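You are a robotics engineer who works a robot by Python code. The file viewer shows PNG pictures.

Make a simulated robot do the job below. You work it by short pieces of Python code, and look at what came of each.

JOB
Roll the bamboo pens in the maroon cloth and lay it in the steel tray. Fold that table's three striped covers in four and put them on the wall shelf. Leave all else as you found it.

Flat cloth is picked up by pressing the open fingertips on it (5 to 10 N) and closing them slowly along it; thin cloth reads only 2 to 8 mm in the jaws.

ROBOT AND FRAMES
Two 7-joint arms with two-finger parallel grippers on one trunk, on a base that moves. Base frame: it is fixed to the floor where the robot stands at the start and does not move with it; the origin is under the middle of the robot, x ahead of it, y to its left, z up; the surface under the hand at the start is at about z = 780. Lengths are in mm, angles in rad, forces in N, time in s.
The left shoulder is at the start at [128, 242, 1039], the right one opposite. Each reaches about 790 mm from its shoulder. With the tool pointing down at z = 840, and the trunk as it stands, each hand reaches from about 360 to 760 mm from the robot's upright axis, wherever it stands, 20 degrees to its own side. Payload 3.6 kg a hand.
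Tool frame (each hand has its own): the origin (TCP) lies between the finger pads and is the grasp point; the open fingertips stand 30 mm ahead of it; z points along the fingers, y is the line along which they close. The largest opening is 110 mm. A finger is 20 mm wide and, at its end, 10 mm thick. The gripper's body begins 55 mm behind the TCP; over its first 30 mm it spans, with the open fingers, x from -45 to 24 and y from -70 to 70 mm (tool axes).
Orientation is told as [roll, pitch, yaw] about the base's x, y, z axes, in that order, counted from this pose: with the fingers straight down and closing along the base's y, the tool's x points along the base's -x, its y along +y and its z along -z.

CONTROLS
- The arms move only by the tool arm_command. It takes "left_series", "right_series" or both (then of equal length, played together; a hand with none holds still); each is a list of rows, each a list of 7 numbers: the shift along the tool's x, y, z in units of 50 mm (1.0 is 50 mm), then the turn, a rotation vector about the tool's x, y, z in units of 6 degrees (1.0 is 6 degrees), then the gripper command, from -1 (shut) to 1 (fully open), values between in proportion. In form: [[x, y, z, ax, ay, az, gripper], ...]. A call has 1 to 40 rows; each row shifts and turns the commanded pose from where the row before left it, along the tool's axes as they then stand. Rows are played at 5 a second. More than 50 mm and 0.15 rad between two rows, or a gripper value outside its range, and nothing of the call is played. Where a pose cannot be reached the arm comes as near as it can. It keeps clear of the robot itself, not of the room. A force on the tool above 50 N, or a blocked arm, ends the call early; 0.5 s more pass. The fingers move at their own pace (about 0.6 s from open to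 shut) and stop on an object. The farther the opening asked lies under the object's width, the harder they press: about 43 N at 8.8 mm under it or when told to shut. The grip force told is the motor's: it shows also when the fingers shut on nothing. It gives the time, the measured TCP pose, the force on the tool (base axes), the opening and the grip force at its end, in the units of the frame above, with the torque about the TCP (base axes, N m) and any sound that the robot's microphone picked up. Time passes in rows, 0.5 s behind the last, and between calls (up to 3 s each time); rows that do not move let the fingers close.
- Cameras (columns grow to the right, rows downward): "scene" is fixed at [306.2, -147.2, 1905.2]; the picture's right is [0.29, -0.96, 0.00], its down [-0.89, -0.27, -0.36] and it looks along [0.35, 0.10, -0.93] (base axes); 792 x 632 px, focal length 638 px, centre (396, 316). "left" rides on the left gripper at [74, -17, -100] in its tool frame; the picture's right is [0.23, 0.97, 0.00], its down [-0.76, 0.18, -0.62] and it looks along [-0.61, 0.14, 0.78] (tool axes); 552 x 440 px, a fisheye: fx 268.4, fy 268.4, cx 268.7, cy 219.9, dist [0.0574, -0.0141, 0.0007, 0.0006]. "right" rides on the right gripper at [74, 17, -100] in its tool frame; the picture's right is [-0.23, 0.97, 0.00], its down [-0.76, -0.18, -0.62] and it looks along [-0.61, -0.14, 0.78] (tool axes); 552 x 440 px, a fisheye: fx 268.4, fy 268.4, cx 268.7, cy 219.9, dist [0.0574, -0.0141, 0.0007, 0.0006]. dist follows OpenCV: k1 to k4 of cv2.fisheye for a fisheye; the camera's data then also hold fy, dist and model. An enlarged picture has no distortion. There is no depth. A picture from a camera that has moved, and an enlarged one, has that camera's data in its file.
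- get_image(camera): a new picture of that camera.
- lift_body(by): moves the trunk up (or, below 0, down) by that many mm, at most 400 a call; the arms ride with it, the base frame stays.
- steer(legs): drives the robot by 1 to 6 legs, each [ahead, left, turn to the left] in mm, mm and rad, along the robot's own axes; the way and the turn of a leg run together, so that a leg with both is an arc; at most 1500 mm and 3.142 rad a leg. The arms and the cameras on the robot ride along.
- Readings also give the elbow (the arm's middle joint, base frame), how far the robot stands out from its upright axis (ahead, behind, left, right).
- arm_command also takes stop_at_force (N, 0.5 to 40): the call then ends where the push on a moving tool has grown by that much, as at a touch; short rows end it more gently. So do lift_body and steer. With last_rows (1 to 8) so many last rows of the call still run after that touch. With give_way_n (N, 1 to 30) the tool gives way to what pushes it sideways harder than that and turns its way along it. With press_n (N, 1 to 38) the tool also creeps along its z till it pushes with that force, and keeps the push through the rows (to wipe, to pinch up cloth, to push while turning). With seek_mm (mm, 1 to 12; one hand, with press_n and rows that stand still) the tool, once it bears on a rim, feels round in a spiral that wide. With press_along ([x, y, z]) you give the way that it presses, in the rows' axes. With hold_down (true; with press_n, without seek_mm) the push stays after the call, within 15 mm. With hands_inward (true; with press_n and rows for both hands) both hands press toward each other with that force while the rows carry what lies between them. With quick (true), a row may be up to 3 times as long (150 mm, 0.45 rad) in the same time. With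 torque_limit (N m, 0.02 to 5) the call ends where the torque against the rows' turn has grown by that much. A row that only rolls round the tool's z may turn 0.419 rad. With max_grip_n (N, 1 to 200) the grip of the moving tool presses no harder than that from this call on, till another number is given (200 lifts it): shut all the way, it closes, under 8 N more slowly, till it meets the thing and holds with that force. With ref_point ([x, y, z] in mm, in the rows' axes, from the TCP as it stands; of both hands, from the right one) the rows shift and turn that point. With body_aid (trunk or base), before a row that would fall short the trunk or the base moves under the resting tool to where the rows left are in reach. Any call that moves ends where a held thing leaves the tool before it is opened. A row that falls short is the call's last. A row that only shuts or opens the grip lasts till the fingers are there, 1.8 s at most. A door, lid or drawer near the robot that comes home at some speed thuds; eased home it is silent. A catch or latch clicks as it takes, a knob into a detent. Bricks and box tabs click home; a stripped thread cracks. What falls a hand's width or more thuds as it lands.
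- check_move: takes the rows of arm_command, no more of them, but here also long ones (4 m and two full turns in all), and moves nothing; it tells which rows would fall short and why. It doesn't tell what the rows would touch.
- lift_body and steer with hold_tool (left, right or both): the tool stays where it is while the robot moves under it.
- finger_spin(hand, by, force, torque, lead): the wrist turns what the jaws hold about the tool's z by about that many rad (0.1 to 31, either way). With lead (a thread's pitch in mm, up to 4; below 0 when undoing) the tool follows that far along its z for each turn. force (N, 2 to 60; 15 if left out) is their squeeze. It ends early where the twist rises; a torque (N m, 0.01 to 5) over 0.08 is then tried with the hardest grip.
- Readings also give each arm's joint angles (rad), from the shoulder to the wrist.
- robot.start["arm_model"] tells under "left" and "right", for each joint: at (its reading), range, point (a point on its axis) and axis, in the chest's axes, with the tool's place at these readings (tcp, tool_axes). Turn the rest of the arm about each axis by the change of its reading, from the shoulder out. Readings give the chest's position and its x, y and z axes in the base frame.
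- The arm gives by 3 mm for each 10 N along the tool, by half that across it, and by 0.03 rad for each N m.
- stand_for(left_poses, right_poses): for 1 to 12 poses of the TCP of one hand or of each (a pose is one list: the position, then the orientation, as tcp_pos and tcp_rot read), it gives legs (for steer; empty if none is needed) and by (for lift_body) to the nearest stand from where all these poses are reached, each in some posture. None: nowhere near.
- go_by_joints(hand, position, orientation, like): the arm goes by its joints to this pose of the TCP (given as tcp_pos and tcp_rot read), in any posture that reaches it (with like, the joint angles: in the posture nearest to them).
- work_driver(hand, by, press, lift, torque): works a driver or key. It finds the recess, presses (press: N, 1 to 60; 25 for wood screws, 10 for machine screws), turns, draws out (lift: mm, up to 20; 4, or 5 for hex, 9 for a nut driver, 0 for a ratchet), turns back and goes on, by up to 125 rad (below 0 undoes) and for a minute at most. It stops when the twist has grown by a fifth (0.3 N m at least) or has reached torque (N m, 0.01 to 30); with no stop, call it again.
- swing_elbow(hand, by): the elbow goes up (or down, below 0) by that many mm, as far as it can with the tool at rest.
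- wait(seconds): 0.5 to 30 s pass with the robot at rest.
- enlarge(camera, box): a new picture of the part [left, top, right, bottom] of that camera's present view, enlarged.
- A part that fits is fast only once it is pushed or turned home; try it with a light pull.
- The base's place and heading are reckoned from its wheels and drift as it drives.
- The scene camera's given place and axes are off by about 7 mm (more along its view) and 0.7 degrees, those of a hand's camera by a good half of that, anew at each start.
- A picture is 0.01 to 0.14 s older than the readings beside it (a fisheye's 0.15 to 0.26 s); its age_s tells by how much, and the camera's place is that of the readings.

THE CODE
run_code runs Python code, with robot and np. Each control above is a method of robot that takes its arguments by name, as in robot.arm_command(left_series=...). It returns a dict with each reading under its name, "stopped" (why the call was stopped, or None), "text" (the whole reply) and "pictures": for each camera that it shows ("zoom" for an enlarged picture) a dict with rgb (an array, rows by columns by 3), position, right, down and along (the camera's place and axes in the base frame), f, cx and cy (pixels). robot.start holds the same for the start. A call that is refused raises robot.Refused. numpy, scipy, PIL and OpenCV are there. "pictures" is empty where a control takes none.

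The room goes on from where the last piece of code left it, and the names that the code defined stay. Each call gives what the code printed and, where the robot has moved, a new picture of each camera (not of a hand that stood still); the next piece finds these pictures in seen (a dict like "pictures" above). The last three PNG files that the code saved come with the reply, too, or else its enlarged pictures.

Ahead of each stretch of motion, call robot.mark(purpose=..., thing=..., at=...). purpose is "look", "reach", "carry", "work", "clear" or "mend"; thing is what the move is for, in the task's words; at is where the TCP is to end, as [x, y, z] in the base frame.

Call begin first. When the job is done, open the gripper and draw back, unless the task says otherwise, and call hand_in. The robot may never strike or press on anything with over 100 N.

Request:
begin()

```text
The code runs in /workdir/runs/start0.
t: 0.0
left_tcp_pos: [495.2, 204.6, 1012.2]
left_tcp_rot: [0.0, -0.005, 0.007]
left_wrist_force: [0.0, 0.0, 0.0]
left_moment: [0.0, 0.0, 0.0]
left_width: 110.0
left_gripper_force: 0.1
left_joint angles: [2.323, 0.798, -1.599, 1.876, 2.714, -2.176, 1.88]
left_elbow: [344.0, 443.9, 1140.9]
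right_tcp_pos: [385.0, -146.3, 980.7]
right_tcp_rot: [0.003, 0.007, 0.007]
right_wrist_force: [0.0, 0.0, 0.0]
right_moment: [0.0, 0.0, 0.0]
right_width: 110.0
right_gripper_force: 0.2
right_joint angles: [2.258, 0.747, -1.468, 2.278, -1.794, 2.032, -2.26]
right_elbow: [357.9, -433.1, 1133.9]
trunk travel left (down, up): [-158.0, 605.0]
robot x, y, heading: [-4.9, 2.1, -0.004]
stands out: [550.0, 270.0, 510.0, 500.0]
chest position: [109.5, -0.1, 1044.4]
chest axes: [[0.9529, 0.0, -0.3034], [0.0, 1.0, 0.0], [0.3034, 0.0, 0.9529]]
at 0 s; pictures: scene, right, left
```

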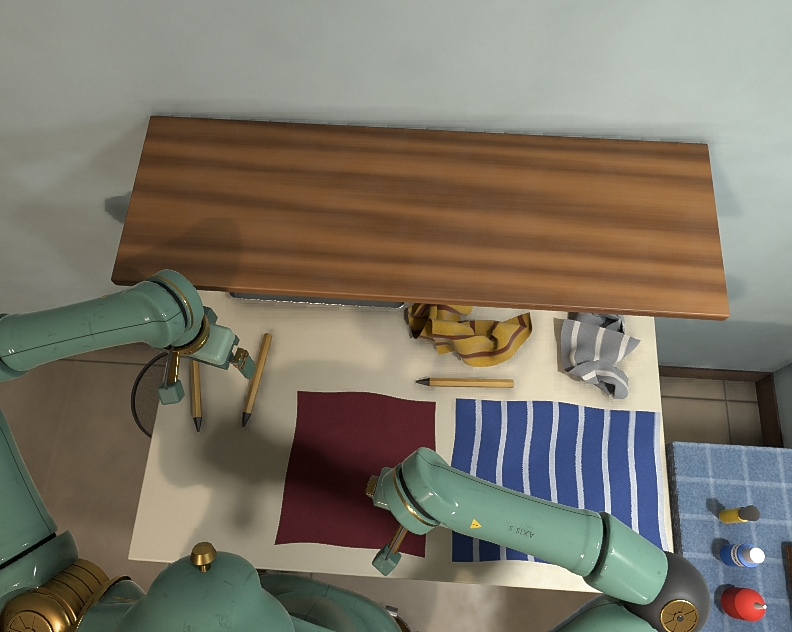

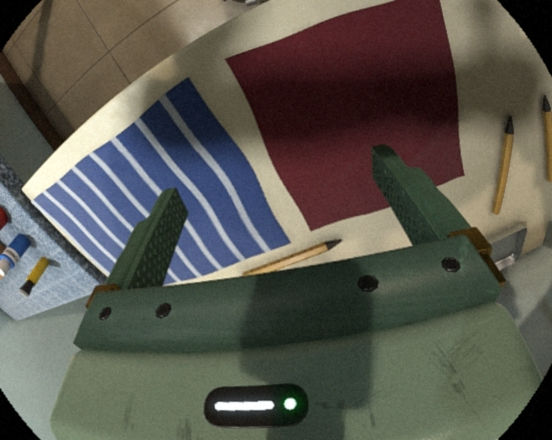

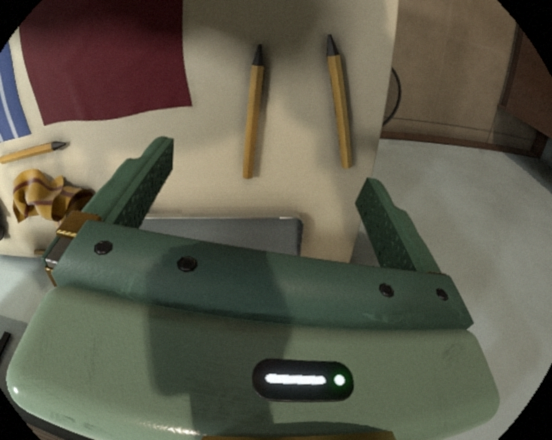

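```python
import numpy as np, cv2, json
from PIL import Image
print(robot.start.keys())
for k,v in robot.start['pictures'].items():
    print(k,{a:(b if a!='rgb' else b.shape) for a,b in v.items()})
print(json.dumps(robot.start['arm_model'],default=lambda o:np.array(o).tolist()))
z=robot.enlarge(camera='scene',box=[110,260,450,590]); Image.fromarray(z['pictures']['zoom']['rgb']).save('a.png')
print({a:(b if a!='rgb' else b.shape) for a,b in z['pictures']['zoom'].items()})
z=robot.enlarge(camera='scene',box=[390,270,690,470]); Image.fromarray(z['pictures']['zoom']['rgb']).save('b.png')
z=robot.enlarge(camera='scene',box=[560,380,792,632]); Image.fromarray(z['pictures']['zoom']['rgb']).save('c.png')
print([m for m in dir(robot) if not m.startswith('_')])
```

```text
dict_keys(['stopped', 'text', 't', 'left_tcp_pos', 'left_tcp_rot', 'left_wrist_force', 'left_moment', 'left_width', 'left_gripper_force', 'left_joint angles', 'left_elbow', 'right_tcp_pos', 'right_tcp_rot', 'right_wrist_force', 'right_moment', 'right_width', 'right_gripper_force', 'right_joint angles', 'right_elbow', 'trunk travel left (down, up)', 'robot x, y, heading', 'stands out', 'chest position', 'chest axes', 'pictures', 'arm_model'])
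scene {'position': array([ 306.2, -147.2, 1905.2]), 'right': array([ 0.2863, -0.9581,  0.    ]), 'down': array([-0.8934, -0.267 , -0.3613]), 'along': array([ 0.3462,  0.1035, -0.9324]), 'f': 637.6, 'cx': 396.0, 'cy': 316.0, 'age_s': 0.066, 'rgb': (632, 792, 3)}
right {'position': array([ 312.4, -130.3, 1081.3]), 'right': array([0.221 , 0.9753, 0.0014]), 'down': array([ 0.7675, -0.1748,  0.6169]), 'along': array([ 0.6018, -0.1353, -0.7871]), 'f': 268.4, 'cx': 268.7, 'cy': 219.9, 'fy': 268.4, 'dist': array([ 0.0574, -0.0141,  0.0007,  0.0006]), 'model': 'fisheye', 'age_s': 0.218, 'rgb': (440, 552, 3)}
left {'position': array([ 421. ,  186.9, 1112. ]), 'right': array([-0.2347,  0.972 , -0.0016]), 'down': array([0.7573, 0.1838, 0.6267]), 'along': array([ 0.6095,  0.1459, -0.7793]), 'f': 268.4, 'cx': 268.7, 'cy': 219.9, 'fy': 268.4, 'dist': array([ 0.0574, -0.0141,  0.0007,  0.0006]), 'model': 'fisheye', 'age_s': 0.201, 'rgb': (440, 552, 3)}
{"left": {"at": [2.32216, 0.79692, -1.59837, 1.87588, 2.71416, -2.1766, 1.87902], "range": [[-1.15192, 2.96706], [-0.40143, 2.56563], [-2.56563, 2.56563], [0.03491, 2.51327], [-2.86234, 2.86234], [-2.86234, 2.86234], [-3.00197, 3.00197]], "point": [[19.2, 173.7, 0.1], [19.2, 241.7, 0.1], [67.0, 308.6, 44.8], [194.2, 444.4, 162.8], [246.6, 377.0, 208.1], [317.6, 204.4, 267.5], [334.6, 204.5, 215.1]], "axis": [[0.0, -1.0, 0.0], [-0.6832, 0.0, 0.7303], [-0.5104, -0.7152, -0.4775], [0.6685, 0.0193, -0.7435], [-0.3626, 0.8812, -0.3032], [-0.9413, 0.256, 0.2202], [-0.3091, -0.0005, 0.951]], "slides": [false, false, false, false, false, false, false], "tcp": [376.3, 204.5, 86.8], "tool_axes": [[-0.951, -0.0078, -0.3091], [-0.0076, 1.0, -0.0019], [0.3091, 0.0005, -0.951]]}, "right": {"at": [2.25846, 0.74787, -1.46747, 2.27835, -1.79402, 2.03069,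 -2.2609], "range": [[-1.15192, 2.96706], [-0.40143, 2.56563], [-2.56563, 2.56563], [0.03491, 2.51327], [-2.86234, 2.86234], [-2.86234, 2.86234], [-3.00197, 3.00197]], "point": [[19.2, -173.7, 0.1], [19.2, -241.7, 0.1], [72.2, -305.4, 43.7], [209.2, -432.6, 160.3], [228.5, -342.1, 188.0], [224.4, -147.0, 204.5], [240.8, -146.8, 152.0]], "axis": [[0.0, -1.0, 0.0], [0.6353, 0.0, -0.7723], [0.5662, -0.6801, 0.4658], [-0.6861, -0.0756, 0.7236], [-0.0208, 0.9962, 0.0844], [-0.4931, 0.5489, -0.675], [0.2972, 0.0041, -0.9548]], "slides": [false, false, false, false, false, false, false], "tcp": [280.9, -146.2, 23.1], "tool_axes": [[-0.9548, -0.0065, -0.2972], [-0.0074, 1.0, 0.002], [0.2972, 0.0041, -0.9548]]}}
{'position': array([ 306.2, -147.2, 1905.2]), 'right': array([ 0.2863, -0.9581,  0.    ]), 'down': array([-0.8934, -0.267 , -0.3613]), 'along': array([ 0.3462,  0.1035, -0.9324]), 'f': 1221.1, 'cx': 618.2, 'cy': 107.2, 'age_s': 0.066, 'rgb': (632, 792, 3)}
['Refused', 'start']
at 0 s; pictures: a.png, b.png, c.png
```

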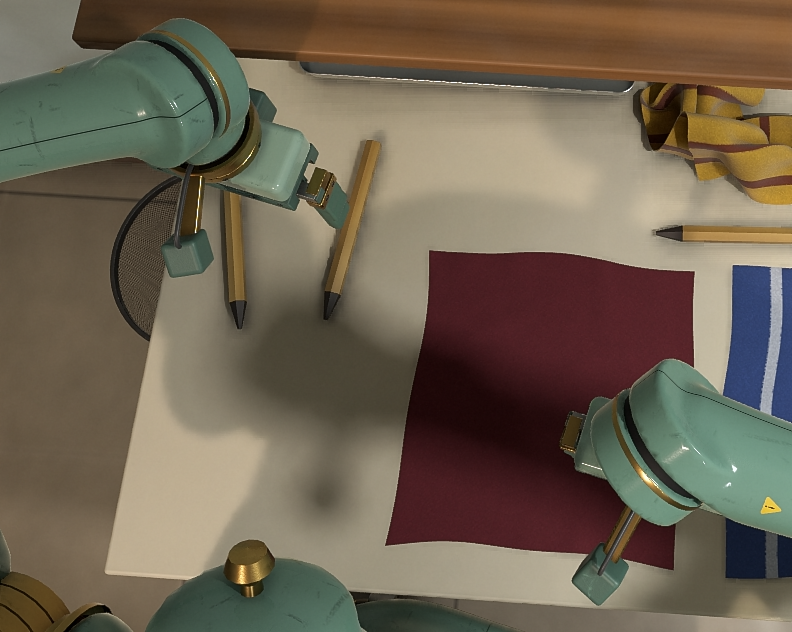

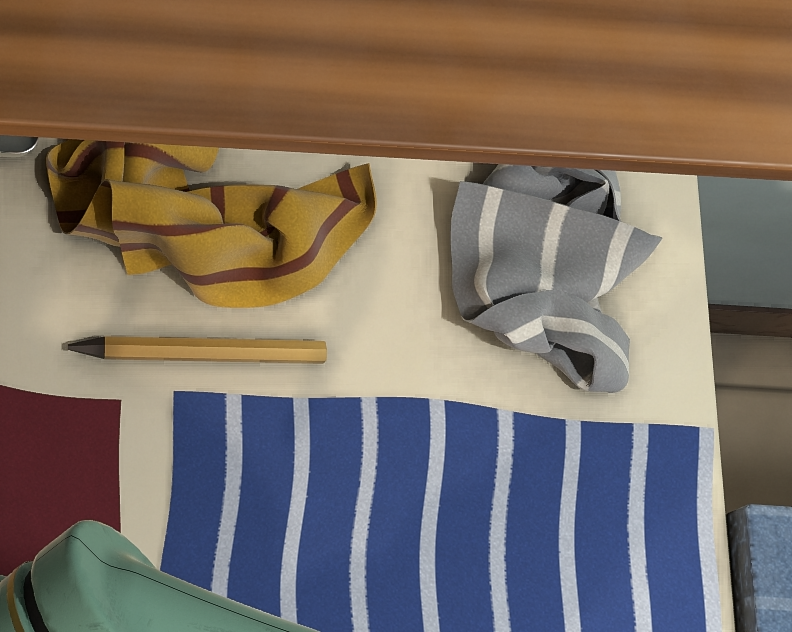

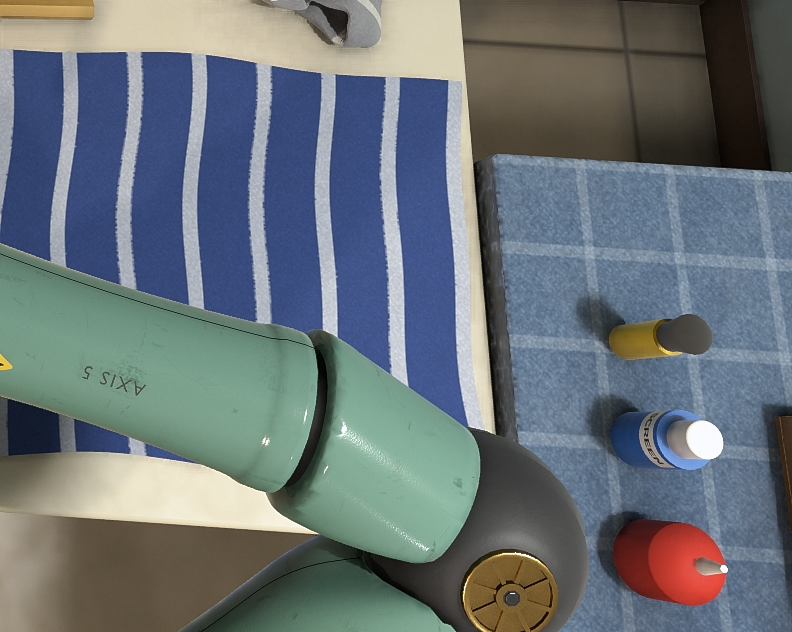

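```python
from scipy.spatial.transform import Rotation as Rot, Slerp
np.set_printoptions(precision=1,suppress=True,linewidth=150)
def ray(p,u,v):
    if p.get('model')=='fisheye':
        K=np.array([[p['f'],0,p['cx']],[0,p['fy'],p['cy']],[0,0,1.]])
        x,y=cv2.fisheye.undistortPoints(np.array([[[u,v]]],float),K,np.array(p['dist'],float))[0,0]
    else:
        x,y=(u-p['cx'])/p['f'],(v-p['cy'])/p['f']
    d=x*np.array(p['right'])+y*np.array(p['down'])+np.array(p['along'])
    return d/np.linalg.norm(d)
def hit(p,u,v,z=780):
    d=ray(p,u,v);o=np.array(p['position']);return o+d*(z-o[2])/d[2]
def proj(p,P):
    P=np.asarray(P,float);q=P-np.array(p['position'])
    x=q@np.array(p['right']);y=q@np.array(p['down']);z=q@np.array(p['along'])
    if p.get('model')=='fisheye':
        r=np.hypot(x,y);th=np.arctan2(r,z);k=p['dist']
        td=th*(1+k[0]*th**2+k[1]*th**4+k[2]*th**6+k[3]*th**8);s=td/np.maximum(r,1e-9)
        return np.stack([p['cx']+p['f']*x*s,p['cy']+p['fy']*y*s],-1)
    return np.stack([p['cx']+p['f']*x/z,p['cy']+p['f']*y/z],-1)
def tri(obs):
    A=np.zeros((3,3));b=np.zeros(3)
    for p,u,v in obs:
        d=ray(p,u,v);M=np.eye(3)-np.outer(d,d);A+=M;b+=M@np.array(p['position'])
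    X=np.linalg.solve(A,b)
    return X,[float(np.linalg.norm(np.cross(X-np.array(p['position']),ray(p,u,v)))) for p,u,v in obs]
def top(p,xr,yr,z=780,s=1.0,name=None,grid=50):
    xs=np.arange(xr[1],xr[0],-1/s);ys=np.arange(yr[1],yr[0],-1/s)
    X,Y=np.meshgrid(xs,ys,indexing='ij');uv=proj(p,np.stack([X,Y,np.full_like(X,z)],-1)).astype(np.float32)
    im=cv2.remap(p['rgb'],uv[...,0],uv[...,1],cv2.INTER_CUBIC).copy()
    if grid:
        ov=im.copy()
        for x in range(int(np.ceil(xr[0]/grid)*grid),int(xr[1]),grid):
            r=int(round((xr[1]-x)*s));cv2.line(ov,(0,r),(im.shape[1],r),(0,255,0),1);cv2.putText(im,str(x),(2,r-2),0,.4,(255,0,0),1);cv2.putText(ov,str(x),(2,r-2),0,.4,(255,0,0),1)
        for y in range(int(np.ceil(yr[0]/grid)*grid),int(yr[1]),grid):
            c=int(round((yr[1]-y)*s));cv2.line(ov,(c,0),(c,im.shape[0]),(0,255,0),1);cv2.putText(im,str(y),(c+2,12),0,.4,(255,0,0),1);cv2.putText(ov,str(y),(c+2,12),0,.4,(255,0,0),1)
        im=cv2.addWeighted(im,.7,ov,.3,0)
    if name: Image.fromarray(im).save(name)
    return im
S0=robot.start['pictures']
top(S0['scene'],(50,950),(-800,500),name='a.png',s=.9)
top(S0['left'],(150,1000),(-500,500),name='b.png',s=.9)
top(S0['right'],(50,900),(-800,400),name='c.png',s=.9)
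for n,uv in dict(tfl=(129,559),tfr=(600,591),tr=(655,318),tl=(165,370),m1=(298,391),m2=(436,402),m3=(425,556),m4=(276,544),b1=(456,399),b2=(661,413),b4=(452,561)).items(): print(n,hit(S0['scene'],*uv))
print(tri([(S0['scene'],298,391),(S0['left'],191,106),(S0['right'],464,175)]))
print(tri([(S0['scene'],436,402),(S0['left'],43,124),(S0['right'],311,230)]))
print(tri([(S0['scene'],425,556),(S0['right'],226,58)]))
print(tri([(S0['scene'],456,399),(S0['left'],30,135),(S0['right'],290,242)]))
```

```text
tfl [186.1 276.5 780. ]
tfr [ 360.5 -476.2  780. ]
tr [ 860.3 -492.6  780. ]
tl [501.1 352.9 780. ]
m1 [533.7 106.  780. ]
m2 [ 585.6 -138.7  780. ]
m3 [ 330.4 -189.9  780. ]
m4 [277.4  52.4 780. ]
b1 [ 601.3 -171.8  780. ]
b2 [ 681.4 -529.3  780. ]
b4 [ 335.7 -234.6  780. ]
(array([527.3, 110.8, 781.3]), [7.945646619389973, 2.2609522167060114, 6.037002631808137])
(array([ 583. , -132.7,  774.9]), [7.090046051784467, 2.451817334448485, 8.0239635167047])
(array([ 329.5, -194.2,  676.2]), [3.136561285692695, 3.1365612856926797])
(array([ 601.8, -167. ,  774.2]), [5.002760219623289, 2.9082770696256883, 7.195646724047818])
at 0 s; pictures: a.png, b.png, c.png
```

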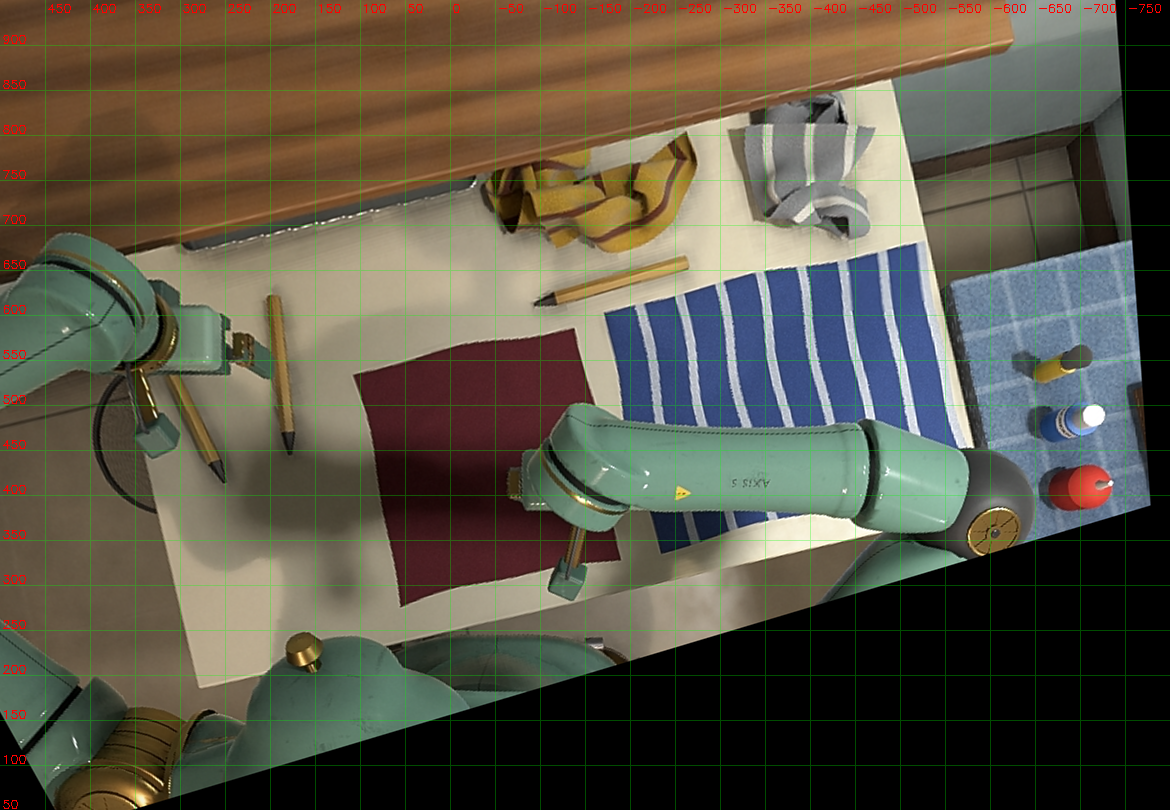

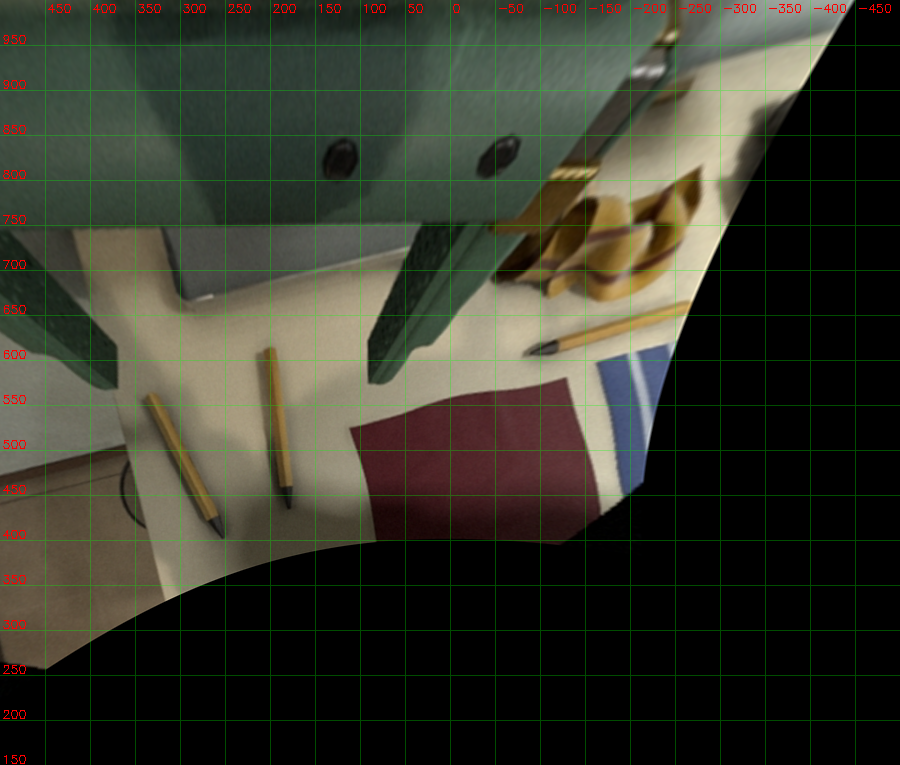

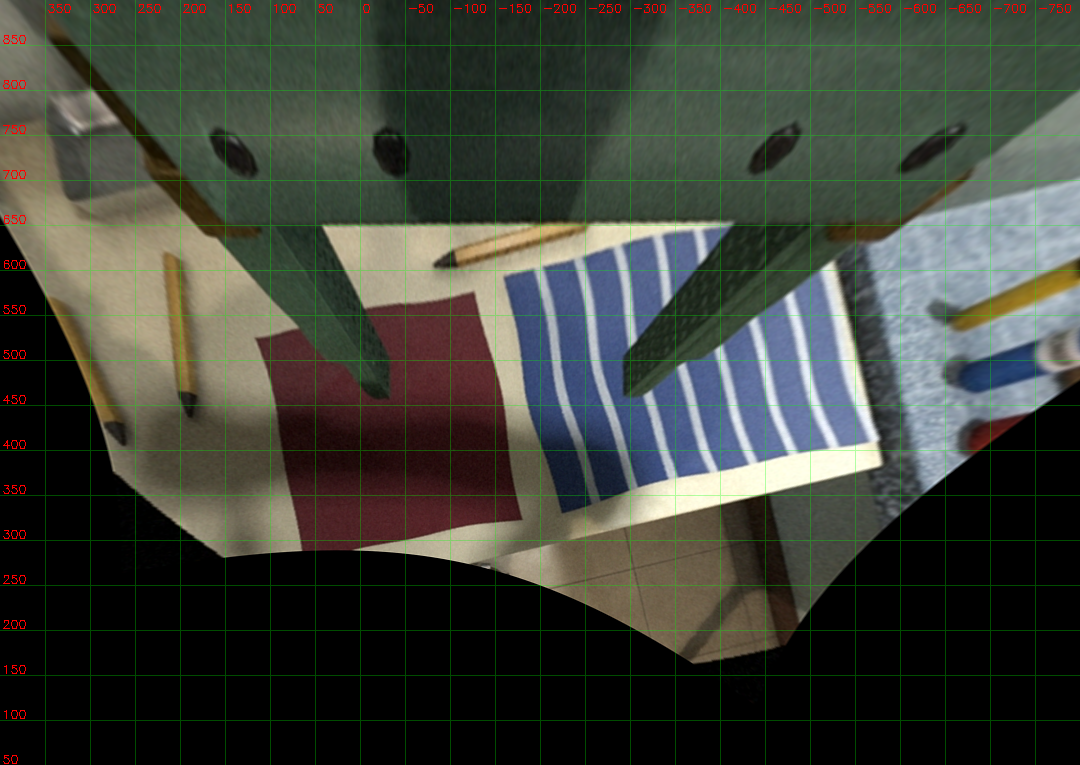

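```python
z=robot.enlarge(camera='left',box=[0,130,150,290]); ZL1=z['pictures']['zoom']; Image.fromarray(ZL1['rgb']).save('a.png')
print({a:(b if a!='rgb' else b.shape) for a,b in ZL1.items()})
z=robot.enlarge(camera='left',box=[340,0,552,260]); ZL2=z['pictures']['zoom']; Image.fromarray(ZL2['rgb']).save('b.png')
z=robot.enlarge(camera='right',box=[430,130,552,330]); ZR1=z['pictures']['zoom']; Image.fromarray(ZR1['rgb']).save('c.png')
```

```text
{'position': array([ 421. ,  186.9, 1112. ]), 'right': array([-0.2,  1. , -0. ]), 'down': array([0.8, 0.2, 0.6]), 'along': array([ 0.6,  0.1, -0.8]), 'f': 529.9, 'cx': 799.9, 'cy': 307.5, 'age_s': 0.201, 'rgb': (552, 552, 3)}
at 0 s; pictures: a.png, b.png, c.png
```

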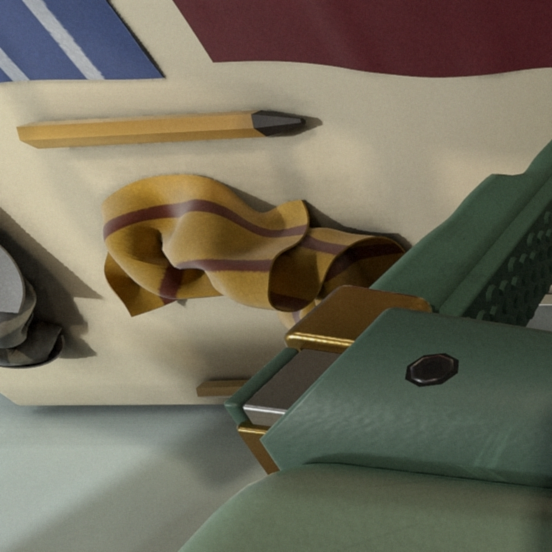

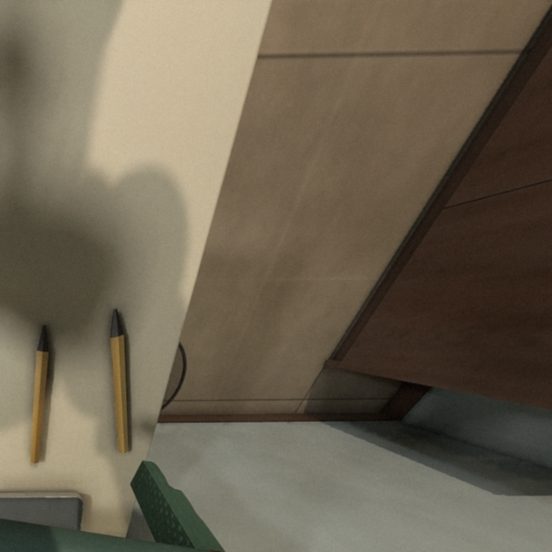

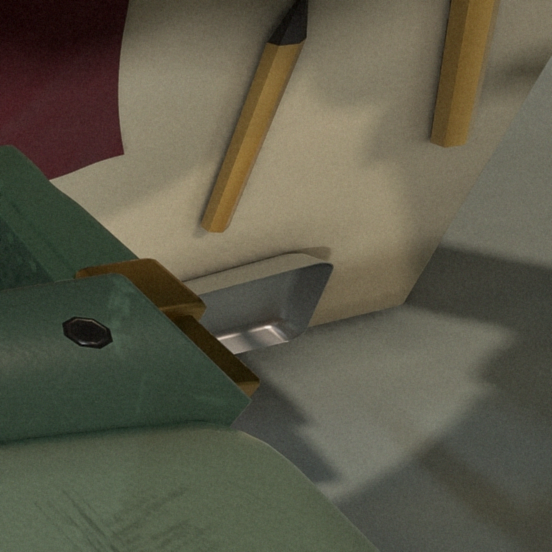

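```python
sc=S0['scene']
print('back edge',hit(ZL1,20,404),hit(ZL1,225,404),hit(ZR1,404,303),hit(ZR1,315,325))
print('pen4 end',hit(ZL1,197,388,787),hit(ZL1,245,386,787))
a=hit(sc,129,559);b=hit(sc,600,591);print(np.degrees(np.arctan2(-(b-a)[0],(b-a)[1])))
TH=np.radians(13.0)
U=np.array([np.cos(TH),np.sin(TH),0]);V=np.array([-np.sin(TH),np.cos(TH),0])
def T(P): P=np.asarray(P,float);return np.stack([P@U,P@V,P[...,2]],-1)
def B(u,v=None,z=None):
    if v is None: u,v,z=u
    return u*U+v*V+np.array([0,0,z])
for n,P in dict(be1=hit(ZL1,20,404),be2=hit(ZL1,225,404),bl=hit(ZR1,404,303),be3=hit(ZR1,315,325),fl=a,f2=b,r=hit(sc,655,318),l=hit(sc,165,370),skirt=hit(sc,700,378,0),skirt2=hit(ZL2,250,415,0),pen4=hit(ZL1,197,388,787)).items(): print(n,T(P))
for z in (1000,1050,1100,1150,1200,1250):
    print(z,[T(hit(sc,*uv,z)) for uv in [(151,116),(708,144),(112,279),(729,315)]])
for z in (800,810,820): print(z,'tray',T(hit(ZR1,333,265,z)),T(hit(ZR1,303,338,z)),T(hit(sc,229,296,z)),T(hit(sc,404,305,z)),T(hit(S0['left'],302,218,z)))
```

```text
back edge [ 968.4 -439.8  780. ] [ 922.4 -251.1  780. ] [752.5 421.4 780. ] [769.  356.8 780. ]
pen4 end [ 893.3 -257.1  787. ] [ 880.2 -214.   787. ]
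-166.96113054393902
be1 [ 844.6 -646.4  780. ]
be2 [ 842.3 -452.1  780. ]
bl [828.  241.3 780. ]
be3 [829.6 174.6 780. ]
fl [243.6 227.5 780. ]
f2 [ 244.1 -545.1  780. ]
r [ 727.4 -673.5  780. ]
l [567.6 231.1 780. ]
skirt [  856.7 -1115.3    -0. ]
skirt2 [ 825.3 1025.8    0. ]
pen4 [ 812.6 -451.5  787. ]
1000 [array([ 959.4,  257.4, 1000. ]), array([ 962. , -699.5, 1000. ]), array([ 649. ,  255.4, 1000. ]), array([ 649.1, -696.2, 1000. ])]
1050 [array([ 921.1,  231.4, 1050. ]), array([ 923.5, -672.6, 1050. ]), array([ 627.8,  229.5, 1050. ]), array([ 627.9, -669.5, 1050. ])]
1100 [array([ 882.7,  205.5, 1100. ]), array([ 885. , -645.7, 1100. ]), array([ 606.6,  203.7, 1100. ]), array([ 606.7, -642.7, 1100. ])]
1150 [array([ 844.4,  179.6, 1150. ]), array([ 846.5, -618.8, 1150. ]), array([ 585.4,  177.9, 1150. ]), array([ 585.5, -616. , 1150. ])]
1200 [array([ 806. ,  153.6, 1200. ]), array([ 808.1, -591.9, 1200. ]), array([ 564.2,  152. , 1200. ]), array([ 564.3, -589.3, 1200. ])]
1250 [array([ 767.7,  127.7, 1250. ]), array([ 769.6, -565. , 1250. ]), array([ 543. ,  126.2, 1250. ]), array([ 543.1, -562.6, 1250. ])]
800 tray [709.  142.7 800. ] [810.3 144.9 800. ] [713.  131.1 800. ] [ 715.7 -198.6  800. ] [699. 139. 800.]
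810 tray [693.5 130.6 810. ] [791.3 132.7 810. ] [709. 128. 810.] [ 711.6 -198.7  810. ] [691.1 137.3 810. ]
820 tray [678.1 118.6 820. ] [772.3 120.6 820. ] [704.9 124.9 820. ] [ 707.5 -198.9  820. ] [683.2 135.7 820. ]
at 0 s; pictures: none, as the robot has not moved
```

```python
np.set_printoptions(precision=2,suppress=True,linewidth=170)
AM=robot.start['arm_model']
R0=np.diag([-1.,1,-1])
def Rrpy(r): return Rot.from_euler('xyz',r).as_matrix()@R0
def rpy(R): return Rot.from_matrix(R@R0).as_euler('xyz')
def rv(v): return Rot.from_rotvec(v).as_matrix()
def rod(a,t):
    K=np.array([[0,-a[2],a[1]],[a[2],0,-a[0]],[-a[1],a[0],0]]);return np.eye(3)+np.sin(t)*K+(1-np.cos(t))*K@K
MD={h:dict(at=np.array(m['at']),rg=np.array(m['range']),pt=np.array(m['point']),ax=np.array(m['axis'])/np.linalg.norm(m['axis'],axis=1)[:,None],tcp=np.array(m['tcp']),R=Rot.from_matrix(np.array(m['tool_axes']).T).as_matrix()) for h,m in AM.items()}
def fk(h,q,ch):
    m=MD[h];R=ch[1].copy();t=ch[0].copy();P=[];A=[]
    for i in range(7):
        p=R@m['pt'][i]+t;a=R@m['ax'][i];P.append(p);A.append(a)
        Q=rod(a,q[i]-m['at'][i]);R=Q@R;t=Q@(t-p)+p
    return R@m['tcp']+t,R@m['R'],np.array(P),np.array(A)
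def chest(r): return (np.array(r['chest position'],float),np.array(r['chest axes'],float).T)
st=robot.start
for h in ('left','right'):
    p,R,P,A=fk(h,st[h+'_joint angles'],chest(st));print(p,rpy(R),st[h+'_tcp_pos'],P[3],st[h+'_elbow'],P[5])
def ik(h,p,R,q0,ch,it=60,mid=0.03):
    m=MD[h];q=np.array(q0,float);lo,hi=m['rg'].T
    for k in range(it):
        pp,RR,P,A=fk(h,q,ch)
        e=np.r_[(p-pp)/300,Rot.from_matrix(R@RR.T).as_rotvec()]
        if np.linalg.norm(e)<1e-3 and k>2:break
        J=np.vstack([np.cross(A,pp-P).T/300,A.T])
        mg=np.minimum(q-lo,hi-q);w=np.clip(mg/0.35,0.03,1)
        Jw=J*w;d=w*(Jw.T@np.linalg.solve(Jw@Jw.T+2e-3*np.eye(6),e))
        d*=min(1,.3/np.abs(d).max());q=np.clip(q+d,lo+.02,hi-.02)
    return q,np.linalg.norm(e[:3])*300,np.linalg.norm(e[3:]),P
z=robot.enlarge(camera='scene',box=[405,345,535,425]); Z=z['pictures']['zoom']; Image.fromarray(Z['rgb']).save('a.png')
z=robot.enlarge(camera='left',box=[220,20,380,190]); Z2=z['pictures']['zoom']; Image.fromarray(Z2['rgb']).save('b.png')
def topT(p,ur,vr,z=780,s=1.0,name=None,grid=50):
    us=np.arange(ur[1],ur[0],-1/s);vs=np.arange(vr[1],vr[0],-1/s)
    X,Y=np.meshgrid(us,vs,indexing='ij');uv=proj(p,X[...,None]*U+Y[...,None]*V+np.array([0,0,z])).astype(np.float32)
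    im=cv2.remap(p['rgb'],uv[...,0],uv[...,1],cv2.INTER_CUBIC).copy()
    if grid:
        ov=im.copy()
        for x in range(int(np.ceil(ur[0]/grid)*grid),int(ur[1]),grid):
            r=int(round((ur[1]-x)*s));cv2.line(ov,(0,r),(im.shape[1],r),(0,255,0),1)
            for I in (im,ov):cv2.putText(I,str(x),(2,r-2),0,.4,(255,0,0),1)
        for y in range(int(np.ceil(vr[0]/grid)*grid),int(vr[1]),grid):
            c=int(round((vr[1]-y)*s));cv2.line(ov,(c,0),(c,im.shape[0]),(0,255,0),1)
            for I in (im,ov):cv2.putText(I,str(y),(c+2,12),0,.4,(255,0,0),1)
        im=cv2.addWeighted(im,.75,ov,.25,0)
    if name: Image.fromarray(im).save(name)
    return im
topT(sc,(200,850),(-720,280),name='c.png',s=1.1)
print(robot.check_move(left_series=[[0,0,1,0,0,0,1]]))
```

```text
[ 494.44  204.73 1013.08] [ 0.   -0.01  0.01] [495.2, 204.6, 1012.2] [ 343.67  444.56 1140.68] [344.0, 443.9, 1140.9] [ 493.25  204.72 1203.07]
[ 384.01 -146.32  980.95] [0.   0.01 0.01] [385.0, -146.3, 980.7] [ 357.69 -432.48 1133.62] [357.9, -433.1, 1133.9] [ 385.51 -146.85 1170.95]
{'stopped': None, 'text': 'every row is in reach', 'every row is in reach': '', 'pictures': {}}
at 0 s; pictures: scene, a.png, b.png, c.png
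```

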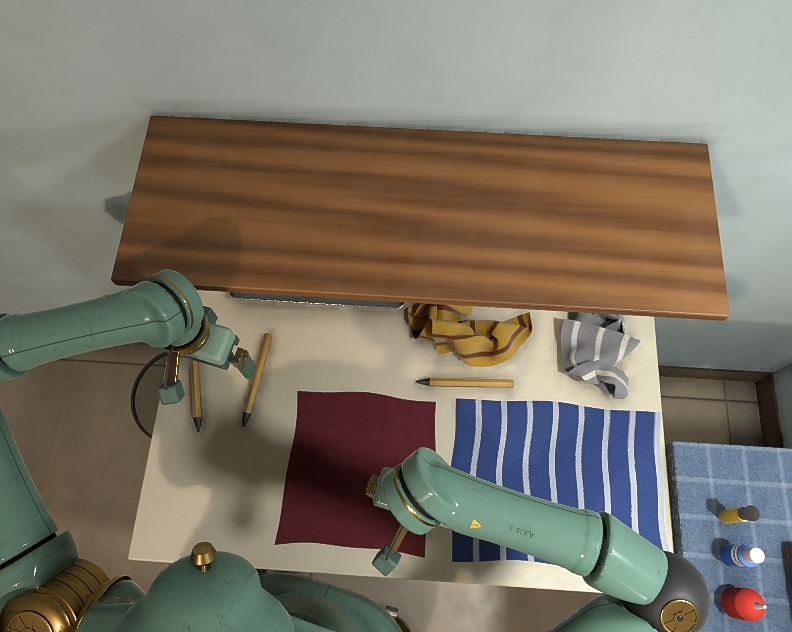

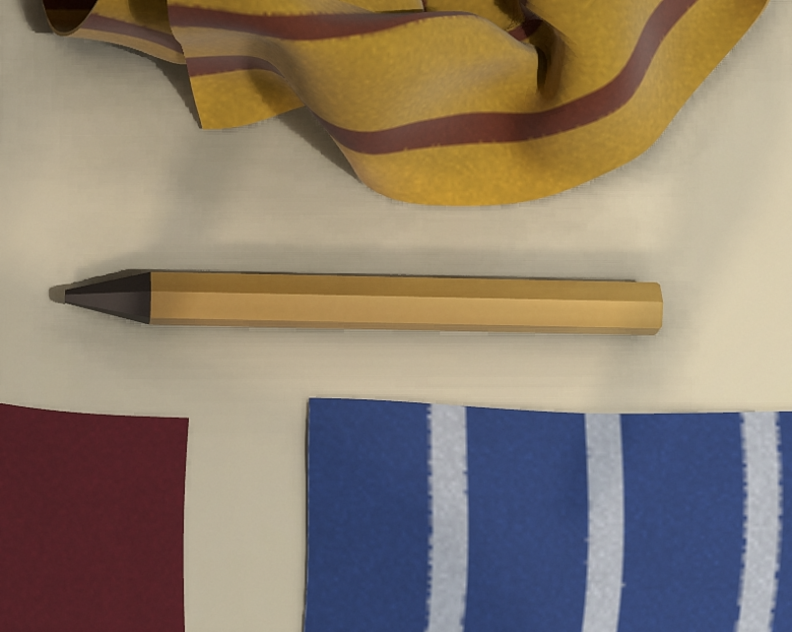

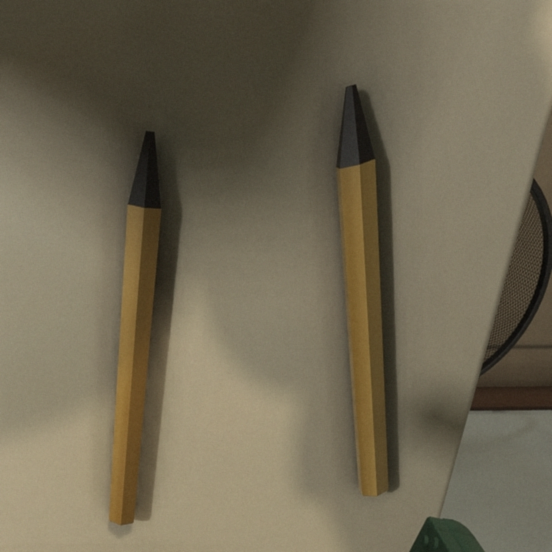

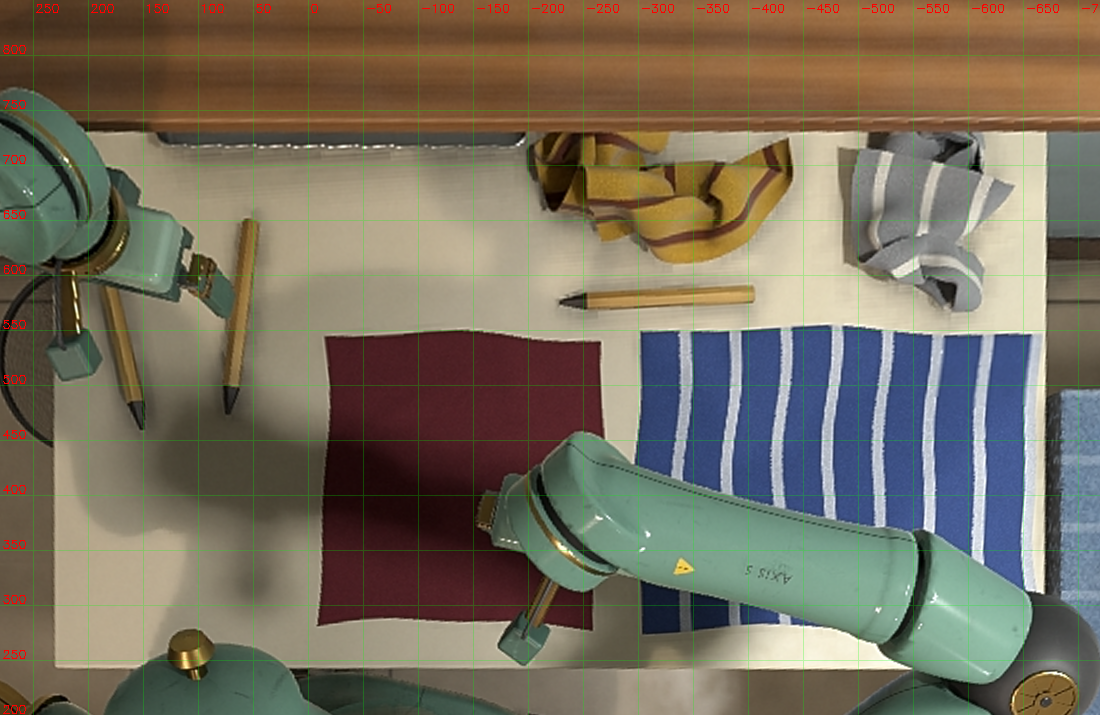

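```python
def ori(yaw=0,lu=0,lv=0):
    w=np.radians(lu)*(-V)+np.radians(lv)*U   # fingers lean to +u / +v
    return rv(w)@rv([0,0,TH+np.radians(yaw)])@R0
print(ori(0,30,0)[:,2]@U, ori(0,0,30)[:,2]@V)
CH0=chest(st)
def chest_at(u,v,dh=0,dz=0):
    Rz=rv([0,0,TH+dh]);return (B(u,v,0)+Rz@np.array([114.4,0,1044.4+dz]),Rz@CH0[1])
def track(h,poses,ch,q0=None,pr=True,p0=None):
    q=np.array(st[h+'_joint angles'] if q0 is None else q0,float)
    p,R,_,_=fk(h,q,ch)
    for (pt,Rt) in poses:
        n=int(max(np.linalg.norm(pt-p)/25,np.linalg.norm(Rot.from_matrix(Rt@R.T).as_rotvec())/.1))+1
        w=Rot.from_matrix(Rt@R.T).as_rotvec();worst=0
        for i in range(1,n+1):
            q,ep,er,P=ik(h,p+(pt-p)*i/n,rv(w*i/n)@R,q,ch);worst=max(worst,ep+er*300)
        p,R=pt,Rt
        if pr: print(h,T(pt).round(),'q',q,'err %.0f %.2f w%.0f'%(ep,er,worst),'elb',T(P[3]).round(),'wr',T(P[5]).round())
    return q
def tip(u,v,z,R,d=30): return (B(u,v,z)-d*R[:,2],R)
for u0 in (-80,):
  ch=chest_at(u0,-140)
  for h,yaw,v in (('right',-90,-200),('right',90,-200),('left',-90,-80),('left',90,-80)):
    print('---',u0,h,yaw)
    track(h,[tip(300,v,780,ori(yaw)),tip(350,v,780,ori(yaw,45)),tip(380,v,780,ori(yaw,-45)),tip(500,v,780,ori(yaw,45)),tip(530,v,780,ori(yaw,-45))],ch)
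  for h in ('left','right'):
    print('--- side',h)
    track(h,[tip(412,-60,780,ori(0,0,-45)),tip(412,-90,780,ori(0,0,45)),tip(412,-220,780,ori(0,0,-45)),tip(412,-250,780,ori(0,0,45))],ch)
```

```text
0.5000000000000001 0.5000000000000001
--- -80 right -90
right [ 300. -200.  810.] q [ 1.73  0.43 -1.58  2.26 -2.36  1.96 -0.38] err 0 0.00 w0 elb [ 345. -486.  995.] wr [ 300. -200. 1000.]
right [ 329. -200.  801.] q [ 2.36 -0.14 -2.32  2.48 -2.84  1.71  0.7 ] err 0 0.00 w0 elb [ 333. -316. 1161.] wr [ 194. -200.  936.]
right [ 401. -200.  801.] q [ 1.57  0.22 -1.4   1.22 -2.26  2.59 -1.52] err 0 0.00 w0 elb [ 350. -422.  948.] wr [ 536. -200.  936.]
right [ 479. -200.  801.] q [ 2.16  0.24 -2.22  2.06 -2.84  1.47  0.15] err 0 0.00 w0 elb [ 354. -433. 1107.] wr [ 344. -200.  936.]
right [ 551. -200.  801.] q [ 1.75 -0.21 -1.81  0.14 -2.37  2.83 -2.43] err 49 0.09 w76 elb [ 352. -299.  995.] wr [ 627. -219.  954.]
--- -80 right 90
right [ 300. -200.  810.] q [ 2.7  -0.05 -2.45  2.29 -1.42  0.53 -2.98] err 7 0.08 w31 elb [ 311. -397. 1215.] wr [ 294. -207.  998.]
right [ 329. -200.  801.] q [ 2.6  -0.38 -2.41  2.48 -2.68  1.37 -2.06] err 0 0.00 w0 elb [ 280. -247. 1208.] wr [ 194. -200.  936.]
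right [ 401. -200.  801.] q [ 1.84  0.6  -1.76  1.78 -1.6   1.56 -2.98] err 40 1.08 w365 elb [ 335. -513. 1078.] wr [ 450. -274.  963.]
right [ 479. -200.  801.] q [ 2.39  0.01 -2.48  2.06 -2.68  1.17 -2.6 ] err 0 0.00 w446 elb [ 336. -366. 1173.] wr [ 344. -200.  936.]
right [ 551. -200.  801.] q [ 1.76  0.48 -1.62  1.39 -1.6   1.66 -2.98] err 92 1.33 w491 elb [ 347. -490. 1047.] wr [ 531. -282.  967.]
--- -80 left -90
left [300. -80. 810.] q [ 1.57  0.42 -1.42  2.26  2.13 -2.2   1.  ] err 0 0.00 w0 elb [336. 203. 952.] wr [ 300.  -80. 1000.]
left [329. -80. 801.] q [ 1.67  0.28 -1.89  2.48  1.57 -2.6   1.62] err 0 0.00 w0 elb [352. 161. 967.] wr [194. -80. 936.]
left [401. -80. 801.] q [ 1.5   0.25 -1.29  1.25  2.84 -2.59  0.62] err 18 0.09 w44 elb [354. 155. 972.] wr [537. -66. 933.]
left [479. -80. 801.] q [ 0.9   0.22 -0.9   2.06  0.77 -2.21  0.13] err 0 0.00 w0 elb [240. 149. 792.] wr [345. -80. 936.]
left [551. -80. 801.] q [ 1.72 -0.24 -1.35  0.07  2.84 -2.84  0.09] err 51 0.17 w102 elb [ 340.  -19. 1005.] wr [617. -92. 965.]
--- -80 left 90
left [300. -80. 810.] q [ 2.81 -0.2  -2.53  2.26  2.5  -0.37  2.98] err 0 0.00 w0 elb [ 253.   23. 1266.] wr [ 300.  -80. 1000.]
left [329. -80. 801.] q [ 1.83  0.22 -2.01  2.48  2.84  2.4  -0.19] err 0 0.00 w216 elb [ 362.  143. 1013.] wr [194. -80. 936.]
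left [401. -80. 801.] q [ 1.64 -0.38 -0.84  0.05  2.84  2.84 -2.51] err 85 0.15 w210 elb [331. -34. 992.] wr [ 594. -131.  920.]
left [479. -80. 801.] q [ 1.66 -0.38 -0.67  0.05  2.84  1.31 -1.16] err 209 0.40 w328 elb [ 334.  -31. 1000.] wr [ 597. -131.  931.]
left [551. -80. 801.] q [ 1.71 -0.26 -0.8   0.05  2.84  2.84 -2.51] err 43 0.14 w300 elb [ 348.    2. 1008.] wr [624. -63. 951.]
--- side left
left [412. -39. 801.] q [ 1.32  0.9  -1.23  2.    1.99 -1.12  1.2 ] err 0 0.00 w0 elb [241. 329. 933.] wr [412.  96. 936.]
left [ 412. -111.  801.] q [ 2.04 -0.24 -2.13  1.32  2.65 -2.3   2.29] err 0 0.00 w0 elb [ 348.    2. 1071.] wr [ 412. -246.  936.]
left [ 412. -199.  801.] q [ 1.38  0.43 -1.31  1.85  1.67 -1.13  1.58] err 0 0.00 w0 elb [316. 207. 905.] wr [412. -64. 936.]
left [ 412. -271.  801.] q [ 1.77 -0.38 -1.8   0.85  2.73 -2.84  2.64] err 100 0.15 w146 elb [ 329.  -41. 1001.] wr [ 448. -298.  942.]
--- side right
right [412. -39. 801.] q [ 1.8  -0.38 -1.86  0.91 -2.84  2.78 -2.98] err 69 0.12 w104 elb [ 331. -240. 1010.] wr [437.  21. 942.]
right [ 412. -111.  801.] q [ 0.8   0.09 -0.54  1.9  -2.84  2.02 -2.87] err 0 0.00 w70 elb [ 223. -396.  776.] wr [ 412. -246.  936.]
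right [ 412. -199.  801.] q [ 1.86 -0.06 -1.88  1.44 -2.84  2.79 -2.88] err 0 0.00 w0 elb [ 362. -336. 1023.] wr [412. -64. 936.]
right [ 412. -271.  801.] q [ 0.73  0.55 -0.35  2.   -2.4   1.95 -2.98] err 0 0.00 w0 elb [ 190. -535.  802.] wr [ 412. -406.  936.]
at 0 s; pictures: none, as the robot has not moved
```

```python
from scipy.interpolate import PchipInterpolator, CubicHermiteSpline
last=dict(st); CMD={}; GW={'left':110.,'right':110.}
def pose(h,r=None):
    r=r or last; return np.array(r[h+'_tcp_pos'],float),Rrpy(r[h+'_tcp_rot'])
def sync(hs=('left','right')):
    for h in hs: CMD[h]=pose(h)
sync()
def upd(r):
    last.update({k:v for k,v in r.items() if k!='pictures'}); return r
def desc(R):
    z=R[:,2];ax=np.cross([0,0,-1],z);s=np.linalg.norm(ax);w=ax/s*np.arctan2(s,-z[2]) if s>1e-9 else np.zeros(3)
    Y=rv(-w)@R@R0;return np.array([(np.degrees(np.arctan2(Y[1,0],Y[0,0])-TH)+180)%360-180,np.degrees(-w@V),np.degrees(w@U)])
def rep(r=None,hs=('left','right')):
    r=r or last
    print('t',r.get('t'),'stopped',r.get('stopped'),'base',r.get('robot x, y, heading'),'chest',T(np.array(last['chest position'])).round())
    for h in hs:
        if h+'_tcp_pos' not in r: continue
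        p,R=pose(h,r)
        print(' ',h,'tcp',T(p).round(1),'tip',T(p+30*R[:,2]).round(1),'ori',desc(R).round(1),'dcmd',T(p-CMD[h][0]).round(1),'w',r[h+'_width'],'gf',r[h+'_gripper_force'],'F',T(np.array(r[h+'_wrist_force'],float)).round(1),'elb',T(np.array(r[h+'_elbow'],float)).round(),'q',np.array(r[h+'_joint angles']))
    for k in r:
        if 'sound' in k or 'hear' in k: print(k,r[k])
def W(u,v,z,R=None,w=None,n=None,d=30):
    # waypoint: the point d ahead of the TCP (30 = fingertips) in the table frame
    return dict(q=B(u,v,z),R=R,w=w,n=n,d=d)
def resolve(h,wps,start=None):
    p,R=start or CMD[h];P=[p];RR=[R];ww=[GW[h]]
    for x in wps:
        R=x['R'] if x['R'] is not None else R
        P.append(x['q']-x['d']*R[:,2]);RR.append(R);ww.append(x['w'] if x['w'] is not None else ww[-1])
    return np.array(P),RR,np.array(ww,float)
def durs(P,RR,wps,sp,ws):
    n=[]
    for i,x in enumerate(wps):
        a=np.linalg.norm(Rot.from_matrix(RR[i+1]@RR[i].T).as_rotvec())
        n.append(x['n'] or max(2,int(np.ceil(max(np.linalg.norm(P[i+1]-P[i])/sp,a/ws)))+(i==0)+(i==len(wps)-1)))
    return np.array(n)
def herm(t,Y):
    if len(t)>2: d=PchipInterpolator(t,Y)(t,1)
    else: d=np.zeros_like(Y)
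    d[0]=0;d[-1]=0
    return CubicHermiteSpline(t,Y,d)
def sample(P,RR,ww,n):
    t=np.r_[0,np.cumsum(n)].astype(float);k=np.arange(1,t[-1]+1)
    ang=np.r_[0,np.cumsum([np.linalg.norm(Rot.from_matrix(RR[i+1]@RR[i].T).as_rotvec())+1e-6 for i in range(len(n))])]
    ps=herm(t,P)(k);a=np.clip(herm(t,ang)(k),0,ang[-1]);Rs=Slerp(ang,Rot.from_matrix(RR))(a).as_matrix()
    wk=np.array([ww[np.searchsorted(t,x)] for x in k])   # one opening per segment
    return list(zip(ps,Rs,wk))
def torows(h,S,start=None):
    p,R=start or CMD[h];rows=[]
    for pn,Rn,w in S:
        rows.append([*(R.T@(pn-p)/50),*(Rot.from_matrix(R.T@Rn).as_rotvec()/np.radians(6)),float(np.clip(w/55-1,-1,1))]);p,R=pn,Rn
    return [[float(x) for x in r] for r in rows]
def mk(left=None,right=None,sp=32,ws=.1,together=False):
    H={h:w for h,w in (('left',left),('right',right)) if w}
    D={h:resolve(h,w) for h,w in H.items()};N={h:durs(D[h][0],D[h][1],H[h],sp,ws) for h in H}
    if together and len(H)==2: N['left']=N['right']=np.maximum(N['left'],N['right']);N['left']=N['left'].copy()
    for it in range(60):
        S={h:sample(*D[h],N[h]) for h in H};ok=True
        for h in H:
            r=np.array(torows(h,S[h]));bad=(np.linalg.norm(r[:,:3],axis=1)>.97)|(np.linalg.norm(r[:,3:6],axis=1)>1.39)
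            if bad.any():
                ok=False;seg=np.unique(np.searchsorted(np.cumsum(N[h]),np.where(bad)[0]+1))
                for g in (H if together else [h]): N[g][seg]+=1
                break
        if ok:break
    L=max(len(s) for s in S.values())
    for h in S: S[h]=S[h]+[S[h][-1]]*(L-len(S[h]))
    return S
def chk(S,show=True):
    L=len(next(iter(S.values())));idx=np.unique(np.linspace(0,L-1,min(L,40)).round().astype(int))
    r=robot.check_move(**{h+'_series':torows(h,[S[h][i] for i in idx]) for h in S})
    if show: print('check',L,'rows:',r['text'])
    return r['text'].strip()=='every row is in reach'
def play(S,hold=0,**kw):
    for h in S: S[h]=S[h]+[S[h][-1]]*hold
    L=len(next(iter(S.values())))
    for i in range(0,L,40):
        r=upd(robot.arm_command(**{h+'_series':torows(h,S[h][i:i+40]) for h in S},**kw))
        for h in S: e=S[h][i:i+40][-1];CMD[h]=(e[0],e[1]);GW[h]=float(e[2])
        if r['stopped']: break
    rep(r,tuple(S))
    if r['stopped'] or 'short' in r['text']: print(r['text']);sync(tuple(S))
    return r
def go(left=None,right=None,sp=32,ws=.1,together=False,force=False,hold=0,**kw):
    S=mk(left,right,sp,ws,together)
    if not chk(S,show=False) and not force:
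        chk(S);raise RuntimeError('not in reach')
    return play(S,hold,**kw)
def mark(p,t,u,v,z): robot.mark(purpose=p,thing=t,at=[float(x) for x in B(u,v,z)])
def drive(u,v,dh=0,**kw):
    x,y,a=last['robot x, y, heading'];d=B(u,v,0)[:2]-[x,y];t=TH+dh-a
    c,s=np.cos(a+t/2),np.sin(a+t/2);k=1 if abs(t)<1e-4 else (t/2)/np.sin(t/2)
    r=upd(robot.steer(legs=[[float(k*(c*d[0]+s*d[1])),float(k*(-s*d[0]+c*d[1])),float(t)]],**kw));sync();rep(r);return r
def zoom(cam,box,name=None):
    Z=robot.enlarge(camera=cam,box=[int(b) for b in box])['pictures']['zoom']
    if name: Image.fromarray(Z['rgb']).save(name)
    return Z
def pic(cam): return robot.get_image(camera=cam)['pictures'][cam]
mark('reach','bamboo pens',500,63,1012)
r=drive(-5,-140)
print(r['text'])
```

```text
t 1.6 stopped None base [29.3, -138.2, 0.234] chest [ 108. -142. 1044.]
  left tcp [ 493.7   63.  1012.3] tip [493.9  63.  982.3] ori [0.5 0.3 0. ] dcmd [0. 0. 0.] w 110.0 gf 0.1 F [-0.5  0.   0.1] elb [ 342.  303. 1141.] q [ 2.32  0.8  -1.6   1.88  2.72 -2.18  1.88]
  right tcp [ 383.9 -288.1  980.9] tip [ 383.7 -287.9  950.9] ori [ 0.4 -0.5  0.3] dcmd [0. 0. 0.] w 110.0 gf 0.0 F [-0.3  0.1  0.2] elb [ 357. -574. 1134.] q [ 2.26  0.75 -1.47  2.28 -1.79  2.03 -2.26]
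t: 1.6
left_tcp_pos: [466.9, 172.4, 1012.3]
left_tcp_rot: [0.0, -0.005, 0.236]
left_wrist_force: [-0.5, -0.1, 0.1]
left_moment: [0.0, -0.07, 0.0]
left_width: 110.0
left_gripper_force: 0.1
left_joint angles: [2.323, 0.798, -1.599, 1.876, 2.716, -2.176, 1.88]
left_elbow: [264.9, 372.0, 1141.0]
right_tcp_pos: [438.9, -194.3, 980.9]
right_tcp_rot: [0.005, 0.009, 0.234]
right_wrist_force: [-0.3, 0.0, 0.2]
right_moment: [-0.02, -0.06, 0.01]
right_width: 110.0
right_gripper_force: 0.0
right_joint angles: [2.258, 0.749, -1.468, 2.278, -1.792, 2.032, -2.262]
right_elbow: [476.8, -478.9, 1133.9]
trunk travel left (down, up): [-158.0, 605.0]
robot x, y, heading: [29.3, -138.2, 0.234]
stands out: [550.0, 290.0, 510.0, 500.0]
chest position: [137.4, -113.9, 1044.4]
chest axes: [[0.9282, 0.2153, -0.3034], [-0.2258, 0.9742, 0.0005], [0.2957, 0.0681, 0.9529]]
at 2 s; pictures: scene, right, left
```

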